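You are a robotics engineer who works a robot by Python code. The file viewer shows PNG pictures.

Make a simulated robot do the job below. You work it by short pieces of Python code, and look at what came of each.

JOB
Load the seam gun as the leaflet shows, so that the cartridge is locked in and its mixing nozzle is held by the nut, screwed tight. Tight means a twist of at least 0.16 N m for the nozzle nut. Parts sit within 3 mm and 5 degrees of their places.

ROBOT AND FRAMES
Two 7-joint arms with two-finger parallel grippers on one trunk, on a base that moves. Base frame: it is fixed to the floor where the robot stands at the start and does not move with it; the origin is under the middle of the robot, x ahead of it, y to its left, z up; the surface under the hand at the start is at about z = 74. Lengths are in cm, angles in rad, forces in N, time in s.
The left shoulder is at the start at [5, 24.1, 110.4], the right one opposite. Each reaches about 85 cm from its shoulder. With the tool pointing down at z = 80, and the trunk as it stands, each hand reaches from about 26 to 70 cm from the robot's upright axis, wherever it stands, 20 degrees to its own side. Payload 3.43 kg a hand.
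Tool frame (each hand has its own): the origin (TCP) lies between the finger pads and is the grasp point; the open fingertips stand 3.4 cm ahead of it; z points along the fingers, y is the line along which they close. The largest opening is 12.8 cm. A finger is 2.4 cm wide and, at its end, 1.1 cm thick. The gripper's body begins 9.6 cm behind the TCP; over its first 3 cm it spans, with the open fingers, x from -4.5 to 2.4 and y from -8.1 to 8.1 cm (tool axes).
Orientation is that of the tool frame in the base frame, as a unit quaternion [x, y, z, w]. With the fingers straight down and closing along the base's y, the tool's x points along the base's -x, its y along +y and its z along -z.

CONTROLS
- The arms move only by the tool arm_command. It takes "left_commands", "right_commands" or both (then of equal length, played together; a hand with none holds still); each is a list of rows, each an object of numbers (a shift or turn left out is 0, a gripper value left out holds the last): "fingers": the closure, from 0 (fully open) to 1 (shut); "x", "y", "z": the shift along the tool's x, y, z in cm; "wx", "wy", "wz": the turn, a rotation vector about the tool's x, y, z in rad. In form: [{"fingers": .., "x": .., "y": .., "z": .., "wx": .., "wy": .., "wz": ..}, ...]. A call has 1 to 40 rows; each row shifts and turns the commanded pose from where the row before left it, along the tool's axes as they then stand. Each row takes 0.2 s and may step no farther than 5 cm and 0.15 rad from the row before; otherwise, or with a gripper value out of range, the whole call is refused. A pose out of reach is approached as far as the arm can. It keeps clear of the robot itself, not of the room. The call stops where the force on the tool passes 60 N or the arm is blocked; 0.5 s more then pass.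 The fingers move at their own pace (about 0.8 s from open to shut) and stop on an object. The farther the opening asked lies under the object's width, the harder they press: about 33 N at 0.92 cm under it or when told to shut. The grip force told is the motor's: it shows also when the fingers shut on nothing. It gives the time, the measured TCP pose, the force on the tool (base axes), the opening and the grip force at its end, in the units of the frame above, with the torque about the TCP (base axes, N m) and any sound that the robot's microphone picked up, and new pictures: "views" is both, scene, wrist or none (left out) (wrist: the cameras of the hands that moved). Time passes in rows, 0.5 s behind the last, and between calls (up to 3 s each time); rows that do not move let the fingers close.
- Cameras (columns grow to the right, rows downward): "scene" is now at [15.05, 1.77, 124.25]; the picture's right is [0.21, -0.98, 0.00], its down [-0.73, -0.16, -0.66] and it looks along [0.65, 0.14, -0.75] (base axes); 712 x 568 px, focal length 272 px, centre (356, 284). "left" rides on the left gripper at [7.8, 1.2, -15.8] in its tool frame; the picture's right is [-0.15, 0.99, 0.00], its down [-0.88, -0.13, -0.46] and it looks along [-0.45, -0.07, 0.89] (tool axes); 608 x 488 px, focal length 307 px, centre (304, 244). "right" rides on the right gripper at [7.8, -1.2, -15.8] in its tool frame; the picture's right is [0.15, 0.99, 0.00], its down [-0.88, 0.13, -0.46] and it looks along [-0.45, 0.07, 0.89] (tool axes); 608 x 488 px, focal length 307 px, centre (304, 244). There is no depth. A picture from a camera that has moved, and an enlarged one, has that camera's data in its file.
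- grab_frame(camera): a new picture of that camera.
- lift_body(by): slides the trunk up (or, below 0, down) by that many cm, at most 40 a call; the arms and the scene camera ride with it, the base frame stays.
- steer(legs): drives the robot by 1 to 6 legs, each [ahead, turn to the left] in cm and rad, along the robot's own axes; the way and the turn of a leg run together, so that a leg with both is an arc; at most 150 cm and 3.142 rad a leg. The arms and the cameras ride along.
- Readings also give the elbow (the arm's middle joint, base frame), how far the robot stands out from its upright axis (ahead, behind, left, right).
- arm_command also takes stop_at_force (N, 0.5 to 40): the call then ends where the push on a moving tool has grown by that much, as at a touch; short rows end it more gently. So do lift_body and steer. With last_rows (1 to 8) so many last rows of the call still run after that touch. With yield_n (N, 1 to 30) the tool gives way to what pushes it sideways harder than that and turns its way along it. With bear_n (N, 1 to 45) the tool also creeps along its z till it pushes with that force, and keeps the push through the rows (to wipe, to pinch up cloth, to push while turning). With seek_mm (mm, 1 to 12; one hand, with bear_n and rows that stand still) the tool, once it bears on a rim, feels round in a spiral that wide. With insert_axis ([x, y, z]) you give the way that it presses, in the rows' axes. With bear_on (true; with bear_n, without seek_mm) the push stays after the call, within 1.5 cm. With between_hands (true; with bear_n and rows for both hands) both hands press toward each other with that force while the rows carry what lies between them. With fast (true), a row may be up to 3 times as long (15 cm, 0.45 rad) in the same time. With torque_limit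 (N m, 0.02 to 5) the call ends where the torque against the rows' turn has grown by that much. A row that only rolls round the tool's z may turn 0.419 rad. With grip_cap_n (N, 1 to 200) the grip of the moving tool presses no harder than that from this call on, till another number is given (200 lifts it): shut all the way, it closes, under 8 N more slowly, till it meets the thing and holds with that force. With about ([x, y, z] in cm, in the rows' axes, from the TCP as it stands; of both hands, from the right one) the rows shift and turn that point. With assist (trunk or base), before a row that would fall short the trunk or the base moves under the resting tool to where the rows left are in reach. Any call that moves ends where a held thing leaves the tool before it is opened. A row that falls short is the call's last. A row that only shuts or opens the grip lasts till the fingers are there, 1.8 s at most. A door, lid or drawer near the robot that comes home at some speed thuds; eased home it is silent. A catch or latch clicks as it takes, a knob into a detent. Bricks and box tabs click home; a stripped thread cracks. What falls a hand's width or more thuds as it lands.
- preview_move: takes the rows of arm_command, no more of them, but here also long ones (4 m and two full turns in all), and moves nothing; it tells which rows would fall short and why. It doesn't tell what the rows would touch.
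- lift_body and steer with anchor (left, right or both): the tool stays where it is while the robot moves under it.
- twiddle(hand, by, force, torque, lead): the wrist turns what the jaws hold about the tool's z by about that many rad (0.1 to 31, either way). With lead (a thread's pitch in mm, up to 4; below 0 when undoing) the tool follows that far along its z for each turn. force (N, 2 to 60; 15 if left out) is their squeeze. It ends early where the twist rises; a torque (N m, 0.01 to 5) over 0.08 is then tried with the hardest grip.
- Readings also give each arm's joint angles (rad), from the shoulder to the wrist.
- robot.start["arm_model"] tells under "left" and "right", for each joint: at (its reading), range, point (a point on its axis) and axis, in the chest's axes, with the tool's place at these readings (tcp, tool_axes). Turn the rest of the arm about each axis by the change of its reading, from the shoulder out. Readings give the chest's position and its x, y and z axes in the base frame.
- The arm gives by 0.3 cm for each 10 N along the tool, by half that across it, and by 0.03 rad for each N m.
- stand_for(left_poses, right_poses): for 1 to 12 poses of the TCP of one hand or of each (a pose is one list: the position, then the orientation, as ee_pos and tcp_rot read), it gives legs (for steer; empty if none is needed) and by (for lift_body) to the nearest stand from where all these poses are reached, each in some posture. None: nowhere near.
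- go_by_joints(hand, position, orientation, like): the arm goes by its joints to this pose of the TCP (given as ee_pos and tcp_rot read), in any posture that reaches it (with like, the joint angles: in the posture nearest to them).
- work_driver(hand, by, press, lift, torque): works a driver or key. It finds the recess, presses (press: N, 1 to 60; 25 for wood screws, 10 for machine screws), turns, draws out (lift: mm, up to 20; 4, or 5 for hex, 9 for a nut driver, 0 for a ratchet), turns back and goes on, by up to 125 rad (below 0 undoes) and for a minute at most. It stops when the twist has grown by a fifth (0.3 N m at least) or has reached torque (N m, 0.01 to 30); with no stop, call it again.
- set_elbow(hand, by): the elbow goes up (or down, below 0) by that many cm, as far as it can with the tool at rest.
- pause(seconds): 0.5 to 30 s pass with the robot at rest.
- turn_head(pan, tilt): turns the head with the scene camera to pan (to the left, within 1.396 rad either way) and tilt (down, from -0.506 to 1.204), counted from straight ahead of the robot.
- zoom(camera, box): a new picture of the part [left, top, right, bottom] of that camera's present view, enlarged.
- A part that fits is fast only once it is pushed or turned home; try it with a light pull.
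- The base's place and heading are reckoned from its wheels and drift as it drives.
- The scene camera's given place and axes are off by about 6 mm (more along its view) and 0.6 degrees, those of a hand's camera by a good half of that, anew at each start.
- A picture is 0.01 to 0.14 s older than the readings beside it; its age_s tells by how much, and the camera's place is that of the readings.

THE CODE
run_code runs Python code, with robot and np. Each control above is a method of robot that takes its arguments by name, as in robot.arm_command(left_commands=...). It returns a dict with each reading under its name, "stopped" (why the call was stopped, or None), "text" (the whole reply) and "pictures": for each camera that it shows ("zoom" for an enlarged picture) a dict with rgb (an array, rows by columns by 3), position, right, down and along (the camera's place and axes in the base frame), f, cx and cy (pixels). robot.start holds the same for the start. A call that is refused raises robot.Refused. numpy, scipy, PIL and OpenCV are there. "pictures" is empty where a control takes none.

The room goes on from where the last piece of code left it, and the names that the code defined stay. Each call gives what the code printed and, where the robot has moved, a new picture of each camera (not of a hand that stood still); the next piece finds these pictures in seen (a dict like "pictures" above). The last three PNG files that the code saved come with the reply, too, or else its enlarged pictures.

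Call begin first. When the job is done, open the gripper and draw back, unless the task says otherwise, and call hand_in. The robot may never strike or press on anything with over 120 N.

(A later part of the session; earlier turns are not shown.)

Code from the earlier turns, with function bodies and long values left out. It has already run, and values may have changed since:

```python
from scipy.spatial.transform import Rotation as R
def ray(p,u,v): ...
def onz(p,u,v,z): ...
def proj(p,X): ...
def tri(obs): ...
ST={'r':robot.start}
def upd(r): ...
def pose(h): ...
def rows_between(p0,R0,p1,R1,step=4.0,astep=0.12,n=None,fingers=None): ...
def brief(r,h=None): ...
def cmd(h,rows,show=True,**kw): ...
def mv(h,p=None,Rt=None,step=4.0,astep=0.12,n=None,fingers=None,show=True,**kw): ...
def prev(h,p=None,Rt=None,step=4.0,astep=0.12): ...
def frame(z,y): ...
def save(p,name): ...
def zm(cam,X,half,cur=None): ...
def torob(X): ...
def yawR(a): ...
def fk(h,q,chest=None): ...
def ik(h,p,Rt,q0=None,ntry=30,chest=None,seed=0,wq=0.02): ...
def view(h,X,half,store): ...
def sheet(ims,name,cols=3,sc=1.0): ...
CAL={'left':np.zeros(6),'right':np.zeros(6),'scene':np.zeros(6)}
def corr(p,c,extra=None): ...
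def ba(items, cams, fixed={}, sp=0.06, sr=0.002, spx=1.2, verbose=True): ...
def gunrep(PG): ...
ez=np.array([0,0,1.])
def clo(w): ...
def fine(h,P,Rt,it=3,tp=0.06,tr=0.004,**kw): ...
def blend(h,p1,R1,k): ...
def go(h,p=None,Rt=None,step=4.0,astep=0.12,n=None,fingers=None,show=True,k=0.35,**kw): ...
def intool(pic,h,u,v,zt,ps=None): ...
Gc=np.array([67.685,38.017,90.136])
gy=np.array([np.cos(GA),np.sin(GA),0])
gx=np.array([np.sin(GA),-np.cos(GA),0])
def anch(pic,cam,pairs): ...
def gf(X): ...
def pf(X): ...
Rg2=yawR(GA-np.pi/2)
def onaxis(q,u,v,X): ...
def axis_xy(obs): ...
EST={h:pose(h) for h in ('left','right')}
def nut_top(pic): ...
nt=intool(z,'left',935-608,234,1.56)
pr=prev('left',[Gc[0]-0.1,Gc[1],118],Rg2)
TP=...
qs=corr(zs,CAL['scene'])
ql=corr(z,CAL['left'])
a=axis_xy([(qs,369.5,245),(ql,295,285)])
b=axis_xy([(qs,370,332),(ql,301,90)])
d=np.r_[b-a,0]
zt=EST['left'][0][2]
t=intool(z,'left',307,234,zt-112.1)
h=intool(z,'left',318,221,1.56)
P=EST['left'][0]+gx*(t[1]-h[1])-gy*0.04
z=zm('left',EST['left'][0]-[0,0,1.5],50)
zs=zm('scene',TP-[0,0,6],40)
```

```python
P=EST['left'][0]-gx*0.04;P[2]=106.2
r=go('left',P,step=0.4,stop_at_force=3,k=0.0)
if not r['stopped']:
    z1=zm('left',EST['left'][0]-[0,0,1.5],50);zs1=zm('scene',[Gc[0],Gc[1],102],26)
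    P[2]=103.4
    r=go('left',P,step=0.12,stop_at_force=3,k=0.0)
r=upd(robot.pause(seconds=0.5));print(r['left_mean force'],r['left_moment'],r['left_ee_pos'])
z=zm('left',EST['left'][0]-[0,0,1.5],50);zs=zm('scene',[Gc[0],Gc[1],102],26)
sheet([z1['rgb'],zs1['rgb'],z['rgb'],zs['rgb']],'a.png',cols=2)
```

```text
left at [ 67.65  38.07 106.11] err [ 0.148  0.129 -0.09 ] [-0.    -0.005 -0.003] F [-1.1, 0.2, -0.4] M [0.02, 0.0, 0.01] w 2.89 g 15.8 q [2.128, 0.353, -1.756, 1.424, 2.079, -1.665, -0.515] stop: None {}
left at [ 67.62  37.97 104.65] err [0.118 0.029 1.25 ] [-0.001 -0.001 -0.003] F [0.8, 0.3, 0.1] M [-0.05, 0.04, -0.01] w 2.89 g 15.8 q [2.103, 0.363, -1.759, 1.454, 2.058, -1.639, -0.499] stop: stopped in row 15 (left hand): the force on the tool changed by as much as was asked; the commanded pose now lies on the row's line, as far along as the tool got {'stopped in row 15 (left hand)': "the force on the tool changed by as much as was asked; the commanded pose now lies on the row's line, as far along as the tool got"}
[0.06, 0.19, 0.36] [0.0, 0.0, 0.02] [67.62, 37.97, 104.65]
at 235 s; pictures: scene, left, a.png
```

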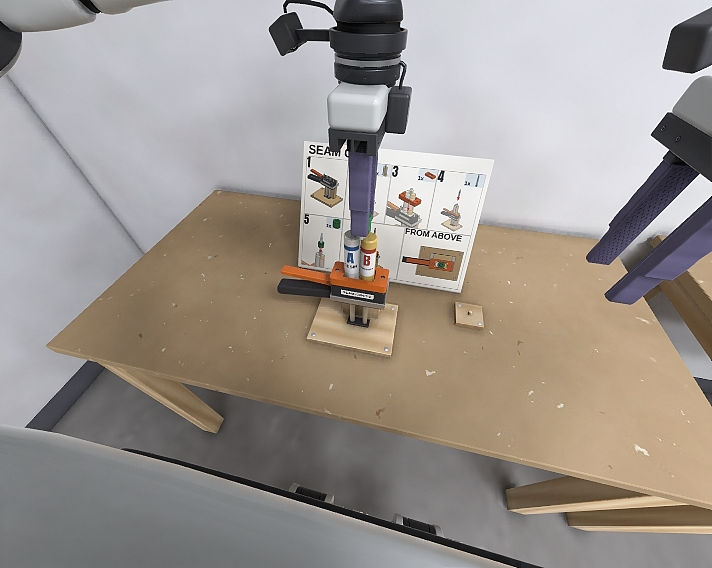

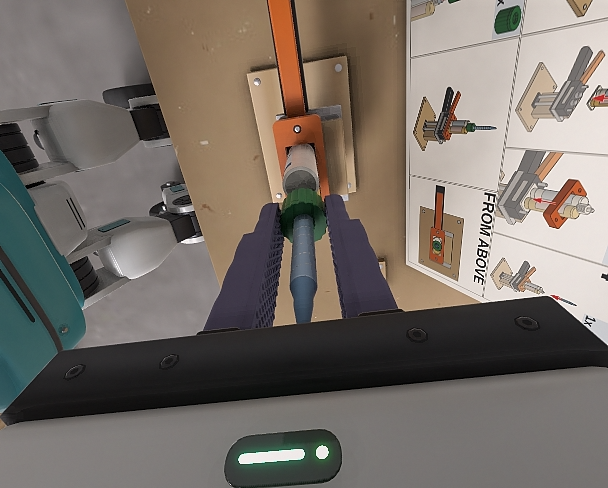

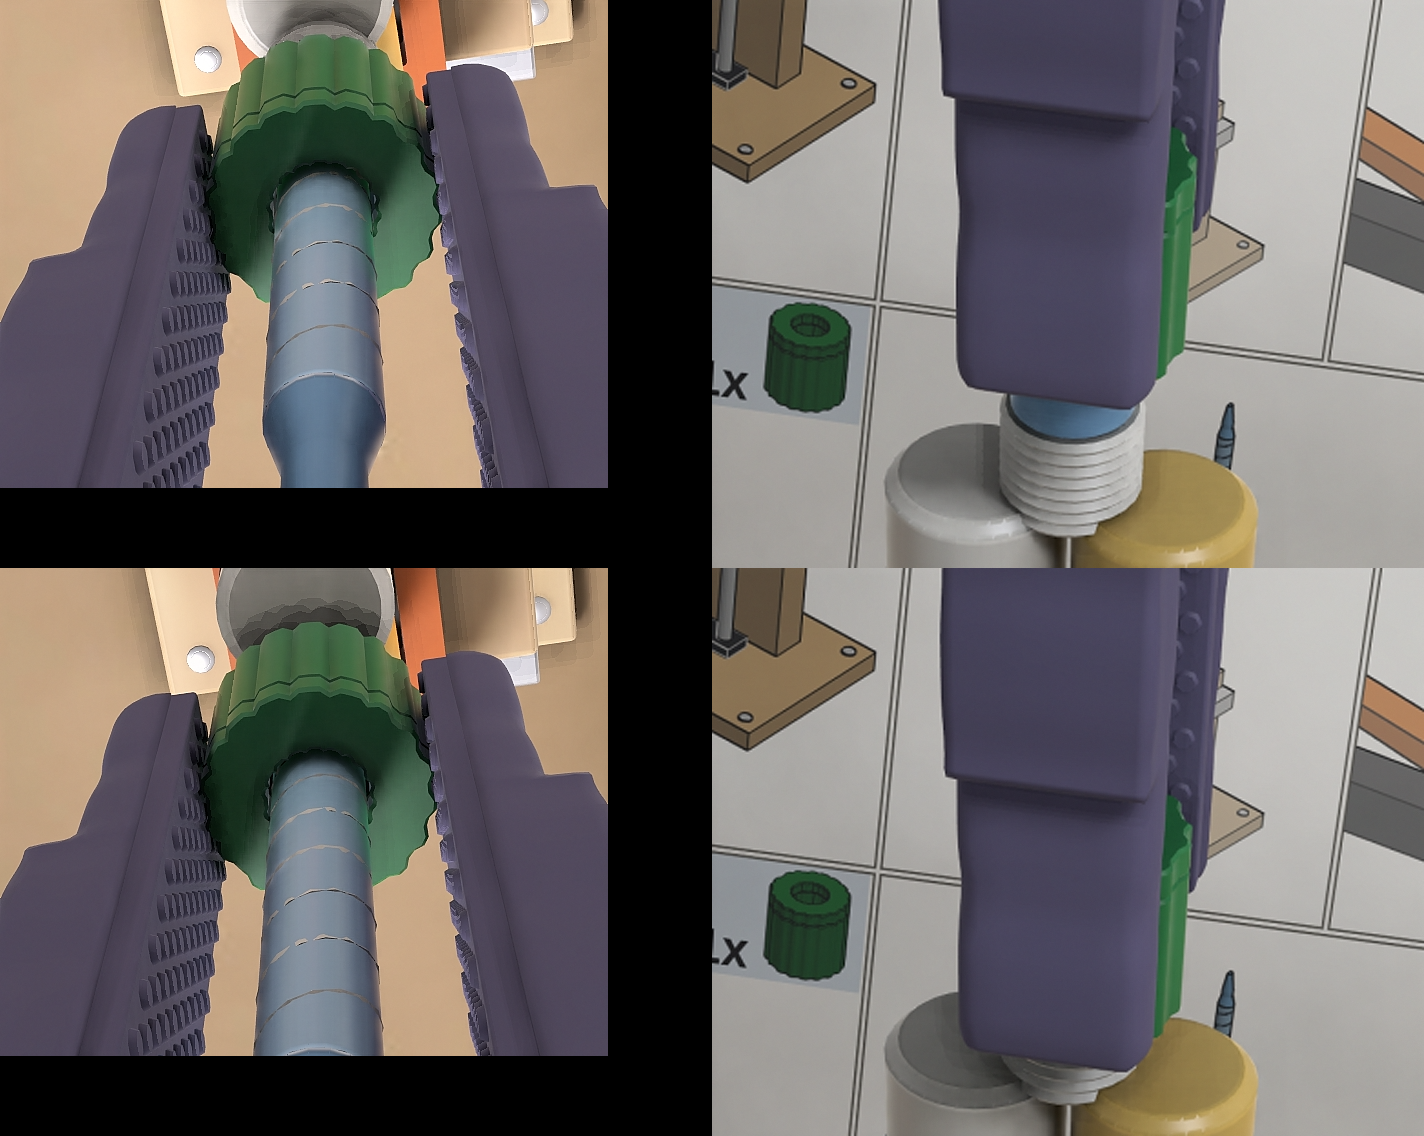

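```python
def rep(r,h='left'):
    print(np.array(r[h+'_ee_pos']),'F',r[h+'_wrist_force'],'M',r[h+'_moment'],'w',r[h+'_width'],'g',r[h+'_grasp_force'],'q7',r[h+'_joint angles'][6],'z',R.from_quat(r[h+'_tcp_rot']).as_matrix()[:,2],'stop',r['stopped'],{k:v for k,v in r.items() if k not in robot.start and k!='pictures' and 'right' not in k and 'stopped' not in k})
r=cmd('left',[dict(z=-0.05)]+[dict(wz=-0.157)]*5,show=False,torque_limit=0.1);rep(r)
if not r['stopped']:
    r=cmd('left',[dict(wz=-0.157)]*5,show=False,torque_limit=0.1);rep(r)
NP=np.array([Gc[0],Gc[1],102])
zs=zm('scene',NP,26);z=zm('left',pose('left')[0]-[0,0,1.5],50)
sheet([z['rgb'],zs['rgb']],'a.png',cols=2)
```

```text
[ 67.64  37.95 104.65] F [0.2, -0.5, -0.4] M [0.0, 0.02, 0.05] w 2.96 g 17.0 q7 -0.374 z [ 0.003 -0.003 -1.   ] stop stopped in row 4 (left hand): the torque grew by the amount asked; the commanded pose is now the measured one {"left joints allow a turn about the tool's z of": [2.618, -3.84]}
at 236 s; pictures: scene, left, a.png
```

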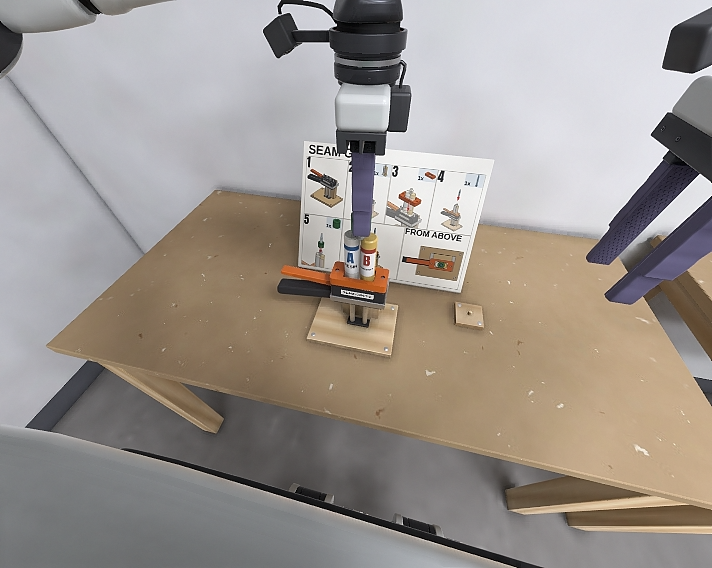

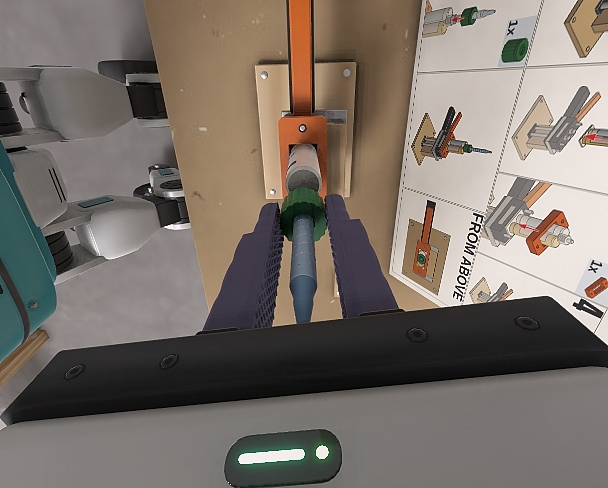

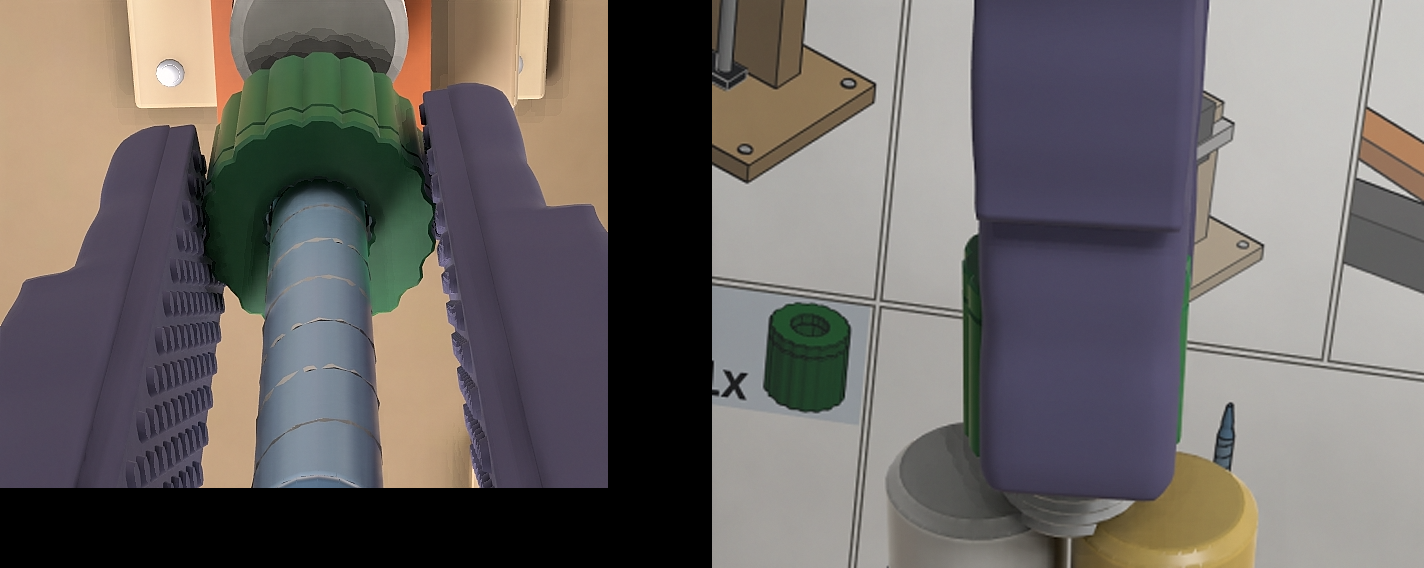

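```python
for i in range(4):
    r=cmd('left',[dict(wz=0.1,z=0.012)]*2,show=False,torque_limit=0.15);rep(r)
    if r['stopped']: break
zs=zm('scene',NP,26);z=zm('left',pose('left')[0]-[0,0,1.5],50)
sheet([z['rgb'],zs['rgb']],'a.png',cols=2)
```

```text
[ 67.58  37.95 104.65] F [0.8, 0.6, 1.5] M [0.02, -0.04, 0.0] w 2.96 g 17.0 q7 -0.567 z [ 0.007 -0.002 -1.   ] stop None {"left joints allow a turn about the tool's z of": [2.443, -4.014]}
[ 67.58  37.92 104.62] F [-0.6, -0.1, -0.1] M [-0.02, 0.04, 0.01] w 2.96 g 17.1 q7 -0.756 z [ 0.006 -0.001 -1.   ] stop None {"left joints allow a turn about the tool's z of": [2.269, -4.189]}
[ 67.59  37.94 104.61] F [-1.1, -0.3, 0.1] M [0.04, 0.04, 0.01] w 2.96 g 16.9 q7 -0.956 z [ 0.002 -0.004 -1.   ] stop None {"left joints allow a turn about the tool's z of": [2.094, -4.363]}
[ 67.59  37.95 104.6 ] F [-0.4, 0.6, -0.1] M [-0.02, 0.04, 0.03] w 2.96 g 17.4 q7 -1.141 z [ 0.003 -0.003 -1.   ] stop None {"left joints allow a turn about the tool's z of": [1.92, -4.538]}
at 240 s; pictures: scene, left, a.png
```

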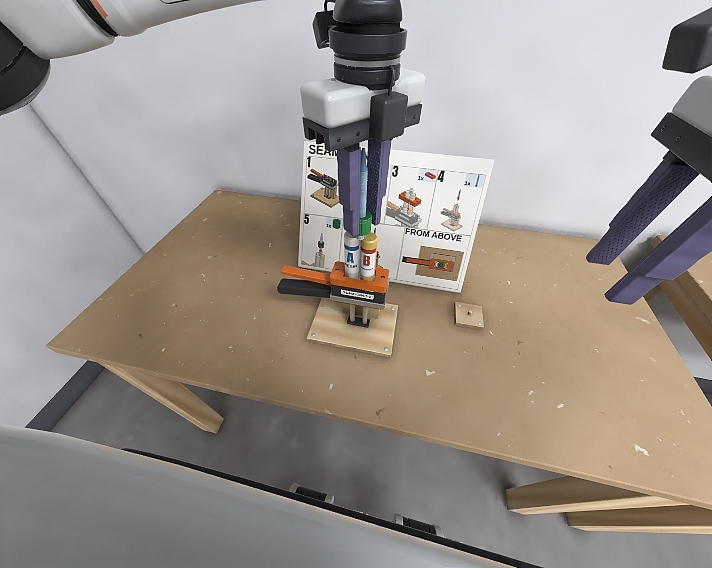

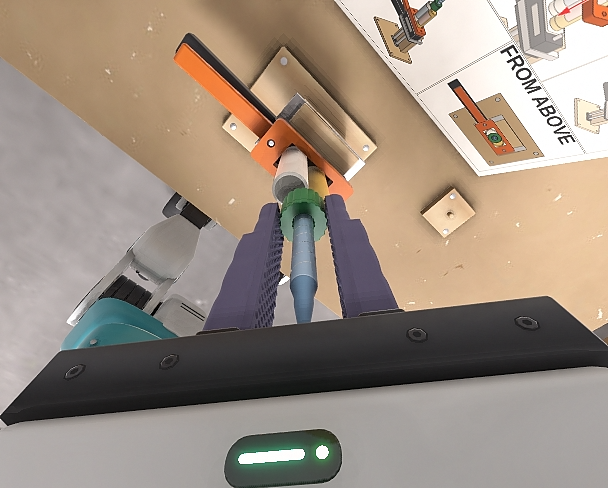

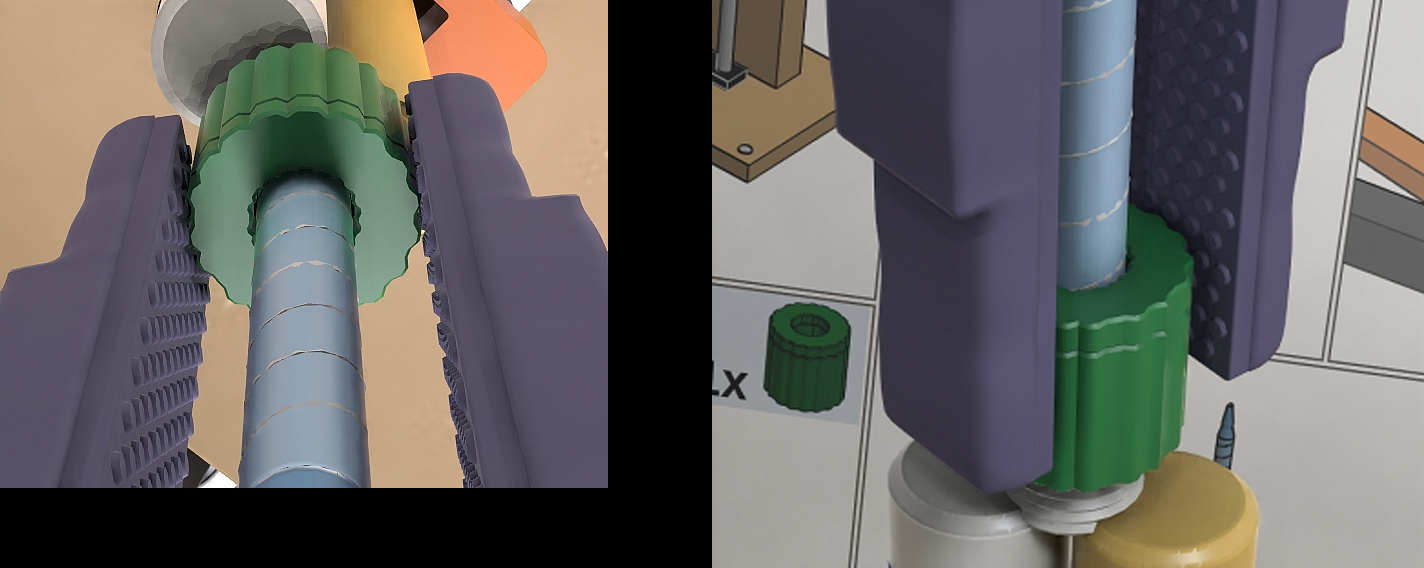

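```python
TURN=[0.65]
r=cmd('left',[dict(wz=0.15,z=0.005)]*10,show=False,torque_limit=0.12);rep(r);TURN.append(1.5)
zs_a=zm('scene',NP,26)
r=cmd('left',[dict(fingers=clo(4.1))],show=False);rep(r)
def rewind(q7=2.5):
    d=q7-ST['r']['left_joint angles'][6];n=int(np.ceil(abs(d)/0.3))
    r=cmd('left',[dict(wz=-d/n)]*n,show=False);rep(r);return r
if not r['stopped']:
    r=rewind(1.1)
zs=zm('scene',NP,26);z=zm('left',pose('left')[0]-[0,0,1.5],50)
sheet([zs_a['rgb'],zs['rgb'],z['rgb']],'a.png',cols=3)
```

```text
[ 67.7   38.17 104.68] F [0.3, 2.0, 2.5] M [0.2, -0.01, 0.08] w 2.96 g 16.9 q7 -2.608 z [ 0.007  0.001 -1.   ] stop None {"left joints allow a turn about the tool's z of": [0.349, -6.109], 'heard': 'pop'}
[ 67.54  37.85 104.64] F [-0.2, -0.1, 0.7] M [0.0, 0.01, 0.0] w 4.14 g 0.0 q7 -2.608 z [ 0.007  0.001 -1.   ] stop None {'left_mean force': [-0.11, 0.9, 0.74], "left joints allow a turn about the tool's z of": [0.349, -6.109]}
[ 67.68  37.89 104.5 ] F [0.1, 0.5, -0.1] M [-0.04, 0.01, 0.01] w 4.14 g 0.0 q7 0.962 z [ 0.     0.002 -1.   ] stop None {"left joints allow a turn about the tool's z of": [4.014, -2.443]}
at 246 s; pictures: scene, left
```

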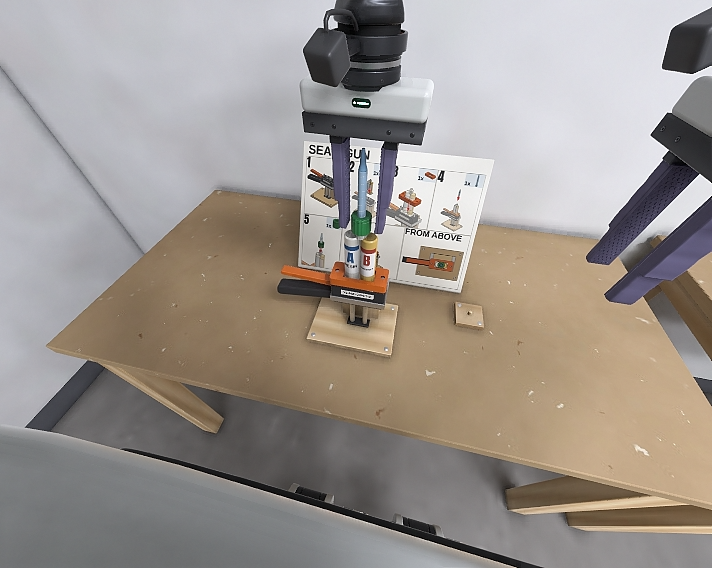

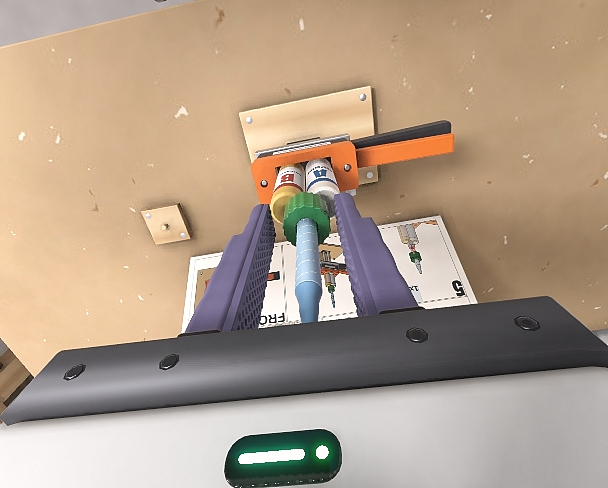

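```python
import os;print(os.getcwd(),[f for f in os.listdir('.') if not f[0].isdigit()])
zb=zm('scene',[Gc[0],Gc[1],91],30);zc=zm('scene',[Gc[0],Gc[1],101],75)
sheet([zs_a['rgb'],zs['rgb'],z['rgb'],zb['rgb']],'pop1.png',cols=2)
save(zc,'pop2.png')
```

```text
/workdir/runs/start0 ['now.json', '.link', '.new', 'a.png', '.mark', '.shown', 'printed.txt', 'pics', 'b.png']
at 246 s; pictures: pop1.png, pop2.png
```

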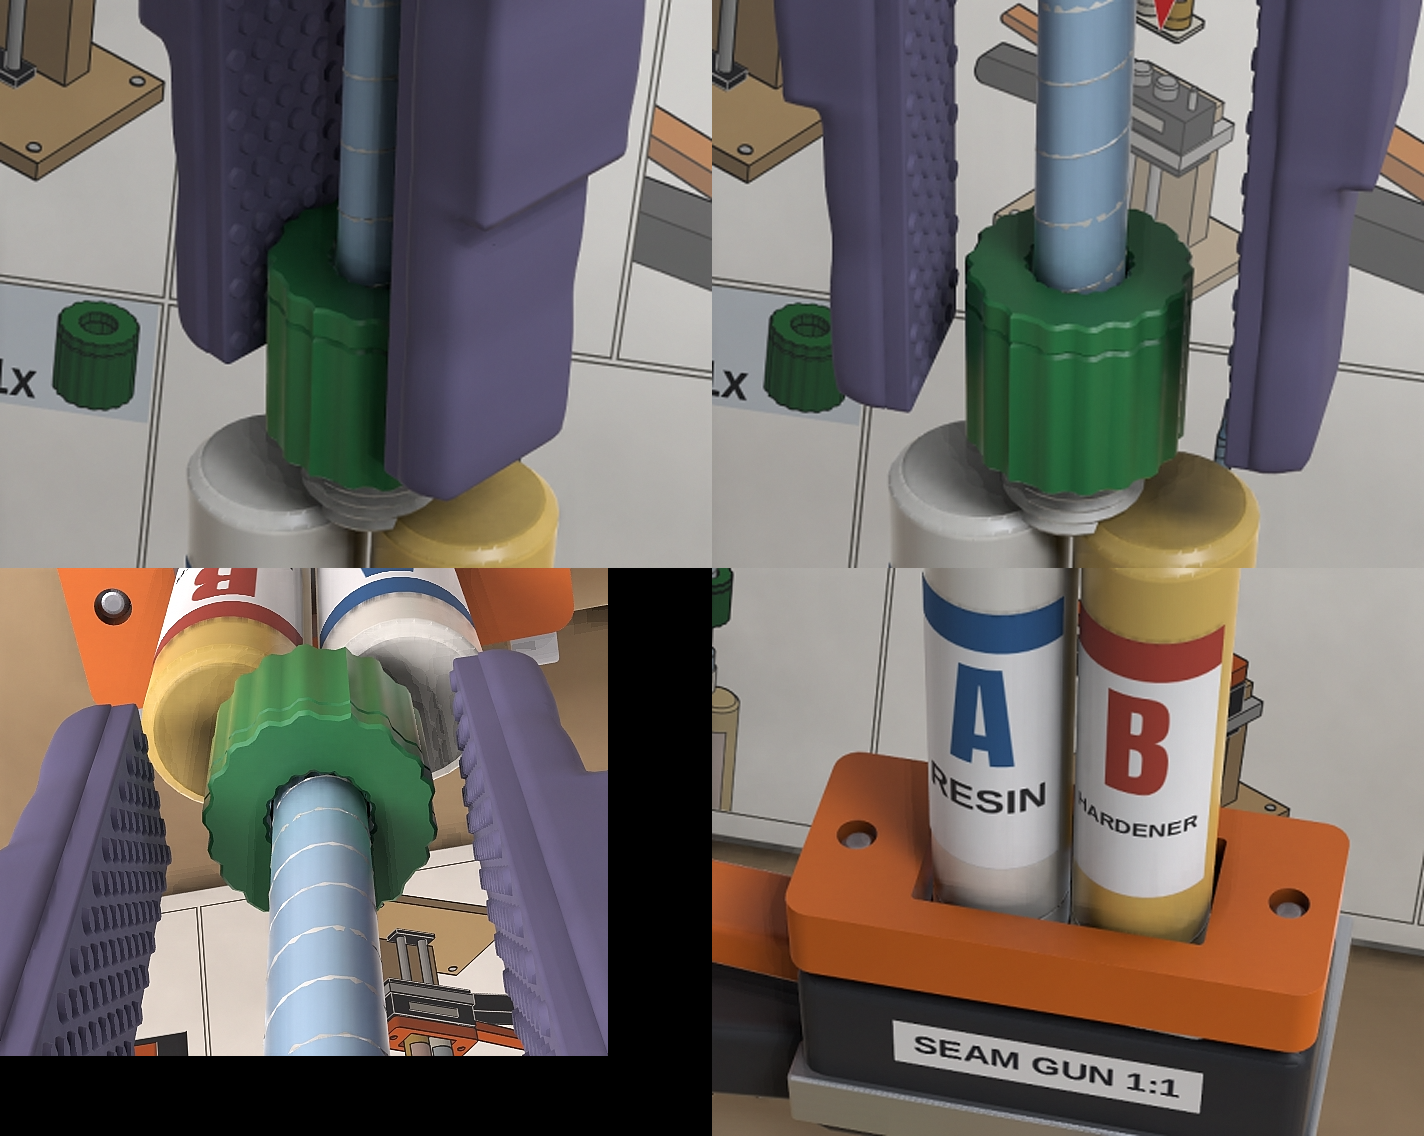

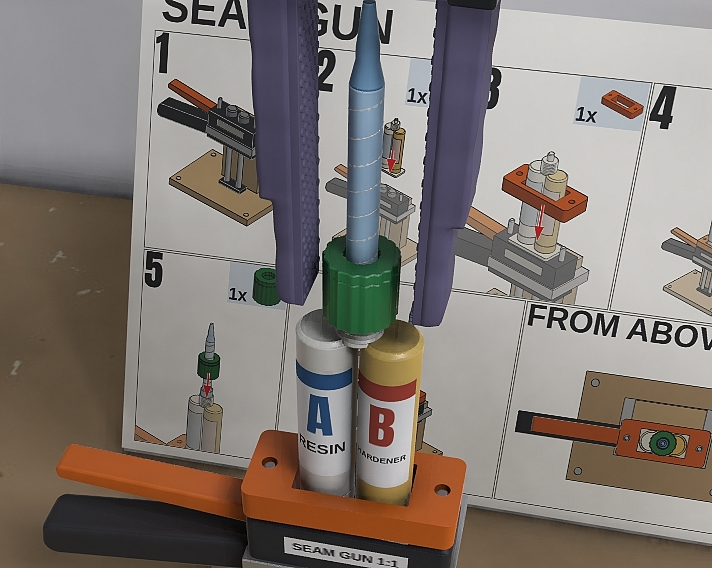

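```python
EST={h:pose(h) for h in ('left','right')}
th=np.radians(62)
zd=gy*np.sin(th)-ez*np.cos(th);Rs=frame(zd,gx);print(Rs.as_matrix())
# lowest fingertip corner = TCP+3.4z-1.2x
low=Rs.apply([-1.2,0,3.4]);print(low)
GcN=Gc+[-0.09,0.02,0]
Ph=np.array([GcN[0],GcN[1],89.75])-low+gy*0.3;print(Ph,gf(Ph))
Pa=Ph-zd*10+ez*2
for m,qq in ik('right',Ph,Rs,q0=np.array(ST['r']['right_joint angles']),ntry=4): print(round(m,2),qq,fk('right',qq)[2][3])
prev('right',Pa,Rs);print(EST['right'][0],Pa)
```

```text
[[ 0.077  0.986  0.145]
 [ 0.463 -0.164  0.871]
 [ 0.883  0.    -0.469]]
[ 0.4    2.406 -2.656]
[67.244 35.927 92.406] [-0.092 -2.134 92.406]
0.83 [ 1.12   0.561 -1.186  1.68  -1.253  0.854 -0.784] [42.526 -5.433 99.316]
0.68 [ 1.209  0.586 -1.308  1.68   1.987 -0.777  2.318] [ 42.905  -6.132 101.486]
every row is in reach
[ 57.2    9.51 106.12] [65.794 27.218 99.1  ]
at 246 s; pictures: scene
```

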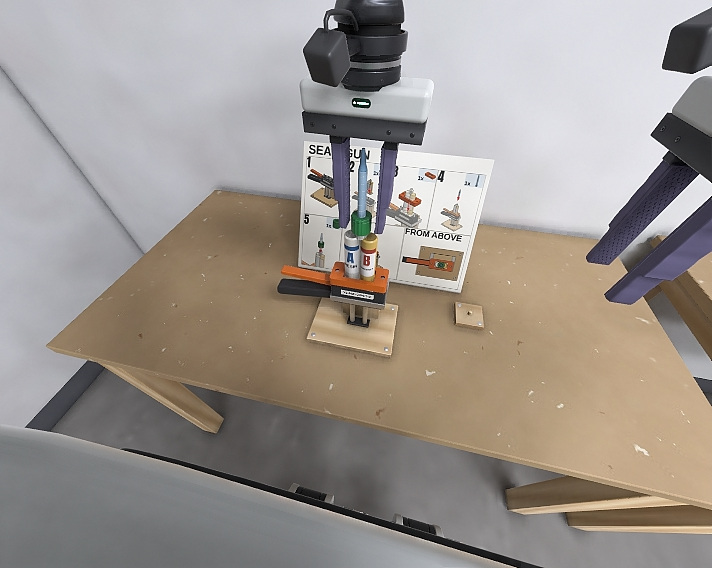

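```python
r=go('right',Pa,Rs,step=2.5,fingers=clo(6.4))
r=go('right',Ph+ez*1.0-zd*1,Rs,step=0.8,stop_at_force=3)
z=zm('right',Ph,100);zs=zm('scene',[Gc[0],Gc[1]-2,92],36)
sheet([z['rgb'],zs['rgb']],'c1.png',cols=2)
```

```text
right at [65.7  27.15 99.21] err [-0.094 -0.068  0.11 ] [-0.003 -0.004 -0.004] F [-0.2, 0.7, 0.0] M [0.02, -0.02, -0.03] w 6.39 g 0.1 q [1.424, 0.838, -1.386, 1.749, -0.845, 0.88, -0.96] stop: None {}
right at [67.11 35.03 93.87] err [ 0.011 -0.026 -0.005] [-0.003 -0.003 -0.   ] F [0.2, -0.7, 1.1] M [0.01, 0.0, 0.01] w 6.39 g 0.1 q [1.384, 0.634, -1.499, 1.7, -0.963, 0.684, -0.902] stop: None {}
at 253 s; pictures: scene, right, c1.png
```

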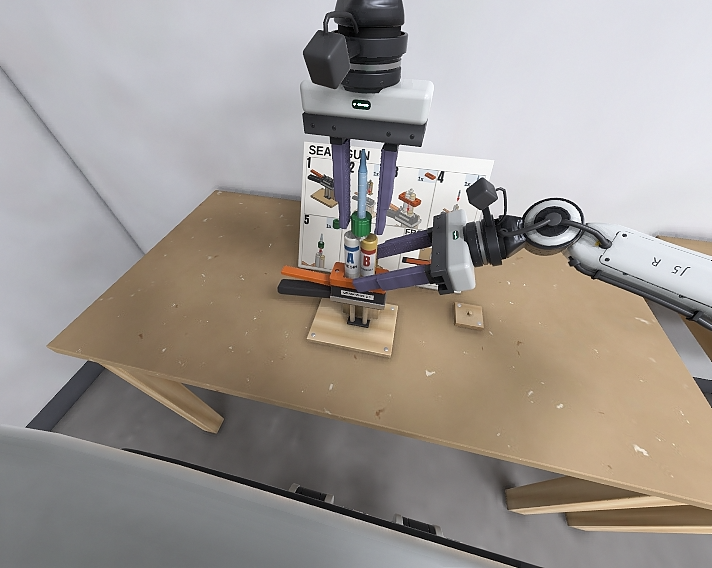

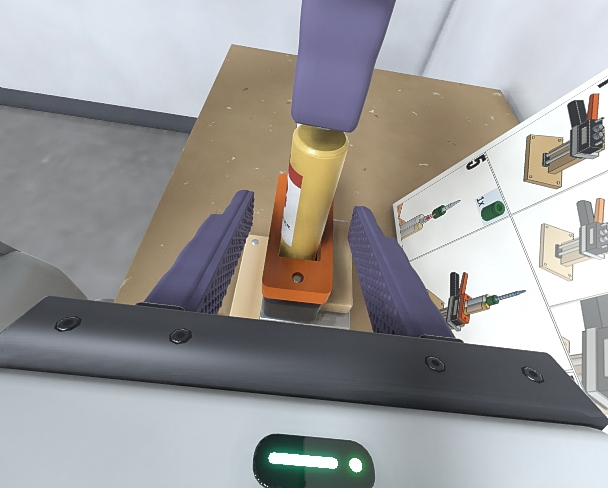

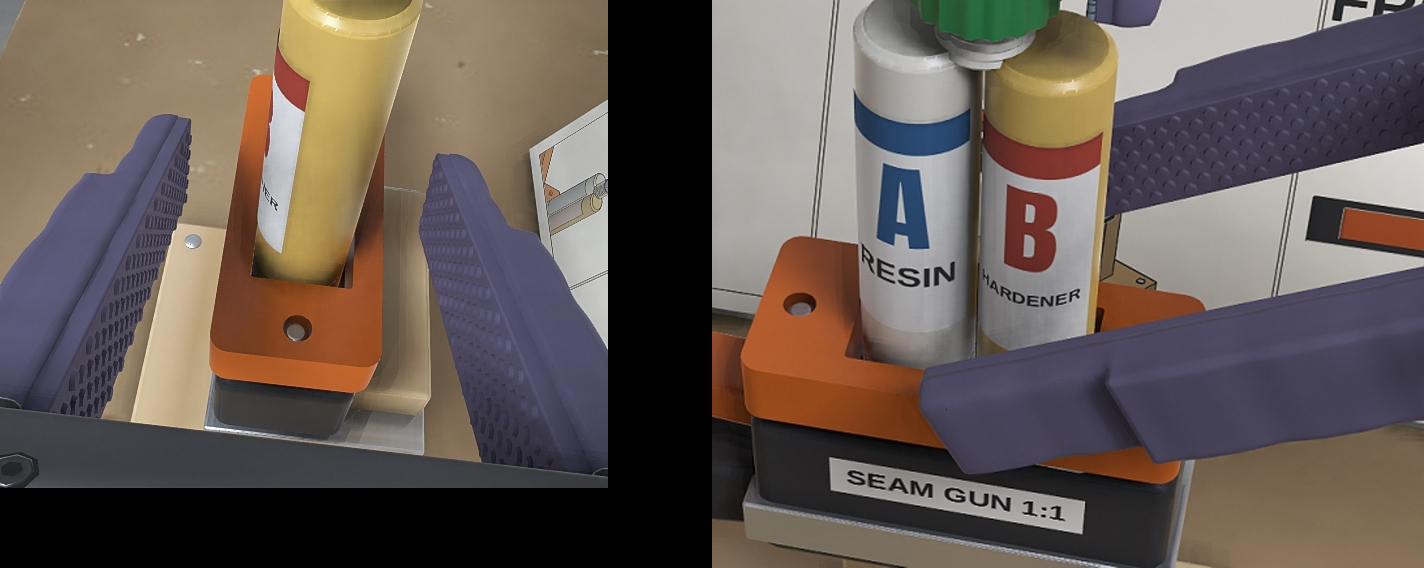

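```python
q=corr(z,CAL['right']);p,Rr=pose('right')
H=onz(q,298,328,91.07);print(gf(H),Rr.inv().apply(H-p))
e1,e2=onz(q,223,275,91.07),onz(q,383,290,91.07);m=Rr.inv().apply((e1+e2)/2-p);print(m,np.linalg.norm(e1-e2))
dy=(Rr.inv().apply(H-p)[1]+m[1])/2+0.11;print(dy)
r=go('right',EST['right'][0]+zd*1-ez*1.15+gx*dy,step=0.4,stop_at_force=3,k=0)
r=go('right',fingers=clo(4.9),n=1,k=0)
r=go('right',fingers=1.0,n=1,grip_cap_n=12,k=0)
r=go('right',n=3,k=0)
z=zm('right',Ph,100);zs=zm('scene',[Gc[0],Gc[1]-2,92],36)
sheet([z['rgb'],zs['rgb']],'c2.png',cols=2)
```

```text
[ 0.12  -3.924 91.07 ] [-2.886  0.188  0.543]
[-2.24   0.231  1.751] 4.274378515390367
0.3196931640173616
right at [67.58 35.99 92.3 ] err [0.017 0.124 0.046] [-0.003 -0.003 -0.003] F [1.4, 0.5, -0.5] M [-0.01, -0.04, -0.03] w 6.39 g 0.0 q [1.354, 0.6, -1.506, 1.669, -0.977, 0.667, -0.923] stop: None {}
right at [67.6  35.99 92.3 ] err [0.037 0.124 0.046] [-0.004 -0.002  0.008] F [-0.2, -0.4, -0.3] M [-0.01, 0.02, -0.02] w 4.86 g 0.0 q [1.351, 0.597, -1.501, 1.658, -0.969, 0.679, -0.937] stop: None {'left_mean force': [0.31, 0.22, 0.16], 'right_mean force': [-0.13, -0.13, 0.05]}
right at [67.42 36.   92.29] err [-0.143  0.134  0.036] [-0.004  0.004  0.005] F [-1.8, 0.4, 0.4] M [0.05, 0.06, -0.04] w 4.29 g 9.5 q [1.351, 0.599, -1.501, 1.662, -0.969, 0.679, -0.93] stop: None {'left_mean force': [-0.17, 0.06, -0.12], 'right_mean force': [-2.05, 0.05, 0.07]}
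right at [67.42 36.01 92.29] err [-0.143  0.144  0.036] [-0.004  0.004  0.005] F [-2.0, -0.9, 0.2] M [0.03, 0.03, -0.05] w 4.29 g 9.7 q [1.351, 0.599, -1.501, 1.662, -0.969, 0.677, -0.929] stop: None {'left_mean force': [0.07, -0.05, -0.14], 'right_mean force': [-2.39, -0.43, 0.2]}
at 257 s; pictures: scene, right, c2.png
```

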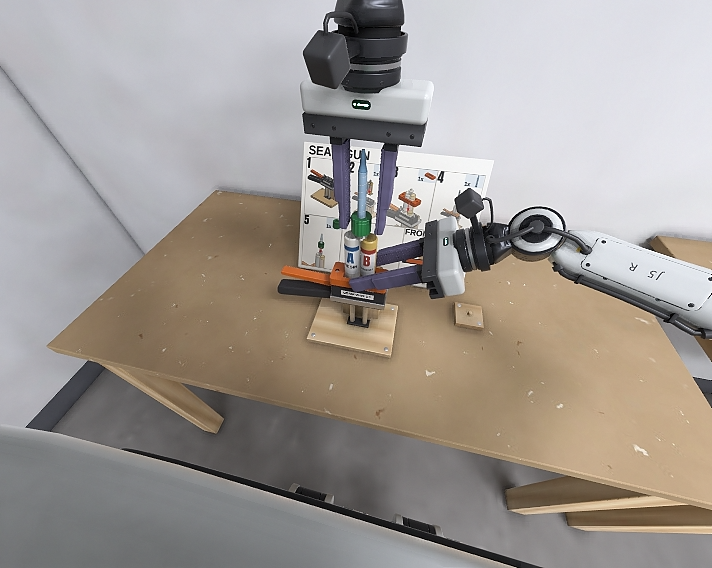

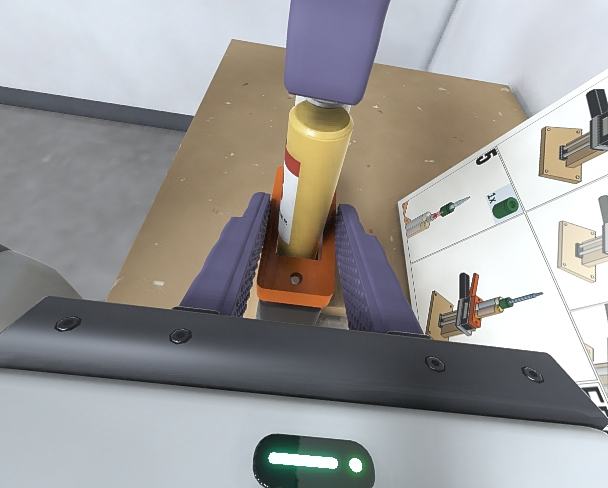

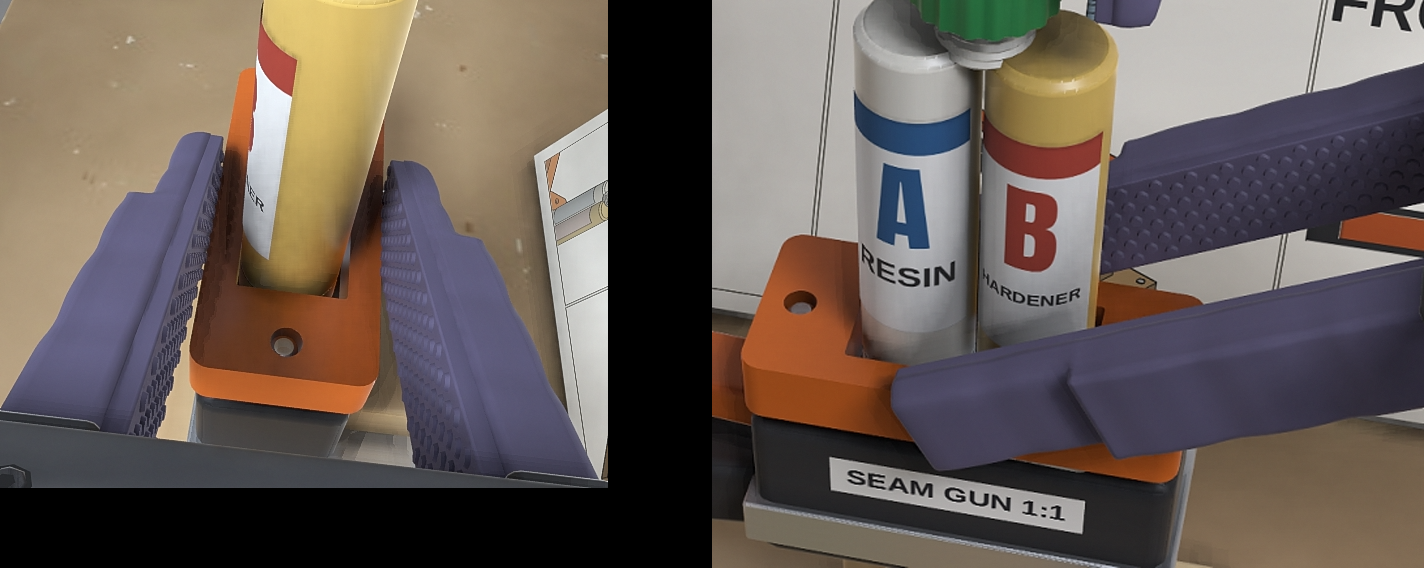

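```python
r=go('right',EST['right'][0]-gx*0.07,n=1,k=0)
P0=EST['right'][0].copy()
r=go('right',P0+[0,0,0.35],step=0.05,stop_at_force=3,k=0)
r=upd(robot.pause(seconds=0.5));print(r['right_mean force'],r['right_moment'],r['right_ee_pos'],r.get('heard'))
zs2=zm('scene',[Gc[0],Gc[1]-2,92],36)
sheet([zs['rgb'],zs2['rgb']],'c3.png',cols=2)
```

```text
right at [67.42 36.01 92.29] err [-0.074  0.133  0.036] [-0.004  0.004  0.005] F [-2.5, 0.5, 0.0] M [0.03, 0.05, -0.05] w 4.29 g 9.8 q [1.351, 0.599, -1.501, 1.662, -0.969, 0.677, -0.929] stop: None {}
right at [67.49 36.   92.6 ] err [-0.004  0.123 -0.004] [-0.003  0.005  0.002] F [-3.6, 0.3, -1.1] M [0.03, 0.07, -0.08] w 4.29 g 9.6 q [1.354, 0.599, -1.501, 1.663, -0.969, 0.681, -0.925] stop: None {}
[-2.73, 0.78, -0.76] [-0.01, 0.04, -0.07] [67.5, 36.01, 92.62] None
at 259 s; pictures: scene, c3.png
```

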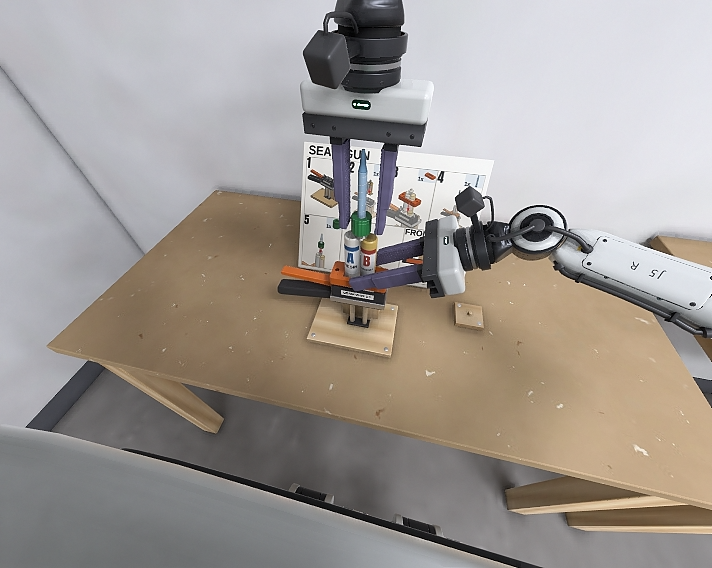

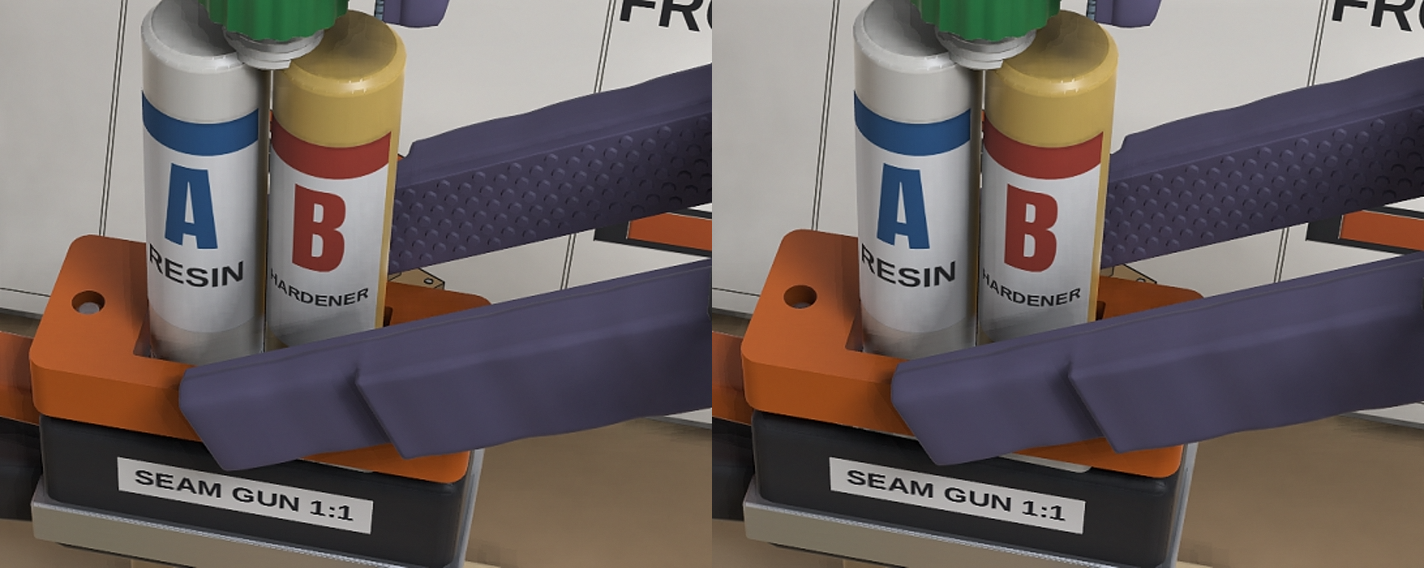

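```python
def meanF(h):
    r=upd(robot.pause(seconds=0.5));print('   ',h,r[h+'_mean force'],r[h+'_moment'],r[h+'_ee_pos'],r.get('heard'));return np.array(r[h+'_mean force'])
for i in range(4):
    F=meanF('right')
    if abs(F@gx)<0.7: break
    r=go('right',EST['right'][0]+gx*np.sign(F@gx)*0.07,n=1,k=0,show=False)
r=go('right',fingers=1.0,n=2,grip_cap_n=25,k=0)
for i in range(9):
    r=go('right',EST['right'][0]-[0,0,0.1],n=1,k=0,show=False);print(r.get('heard'),end='')
    F=meanF('right')
    if F[2]>8 or r.get('heard'): break
zs2=zm('scene',[Gc[0],Gc[1]-2,92],36);z=zm('right',Ph,100)
sheet([z['rgb'],zs2['rgb']],'c4.png',cols=2)
```

```text
right [-2.83, 0.06, -1.31] [0.0, 0.04, -0.02] [67.5, 36.01, 92.64] None
    right [-1.09, 0.46, -0.29] [0.0, 0.02, -0.01] [67.42, 35.9, 92.64] None
    right [0.79, 0.03, -0.22] [0.01, -0.01, -0.06] [67.45, 36.03, 92.63] None
    right [-0.45, 0.17, -0.27] [-0.03, -0.01, 0.01] [67.51, 36.04, 92.61] None
right at [67.51 36.04 92.6 ] err [ 0.085  0.151 -0.004] [-0.003  0.002  0.002] F [-1.1, 0.4, -0.1] M [0.03, -0.03, -0.01] w 4.3 g 22.0 q [1.358, 0.6, -1.501, 1.667, -0.97, 0.679, -0.922] stop: None {'left_mean force': [-0.41, 0.07, -0.26], 'right_mean force': [0.23, 0.05, -0.07]}
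None    right [-0.52, -0.2, -0.12] [0.02, 0.04, 0.03] [67.44, 35.92, 92.56] None
None    right [-0.34, -0.02, -0.41] [0.02, -0.01, 0.02] [67.44, 35.97, 92.34] None
None    right [0.15, 0.03, 0.7] [-0.01, -0.01, 0.0] [67.46, 35.98, 92.48] None
snap    right [-0.79, -0.16, 2.82] [-0.03, -0.06, -0.02] [67.43, 35.97, 92.51] None
at 268 s; pictures: scene, c4.png
```

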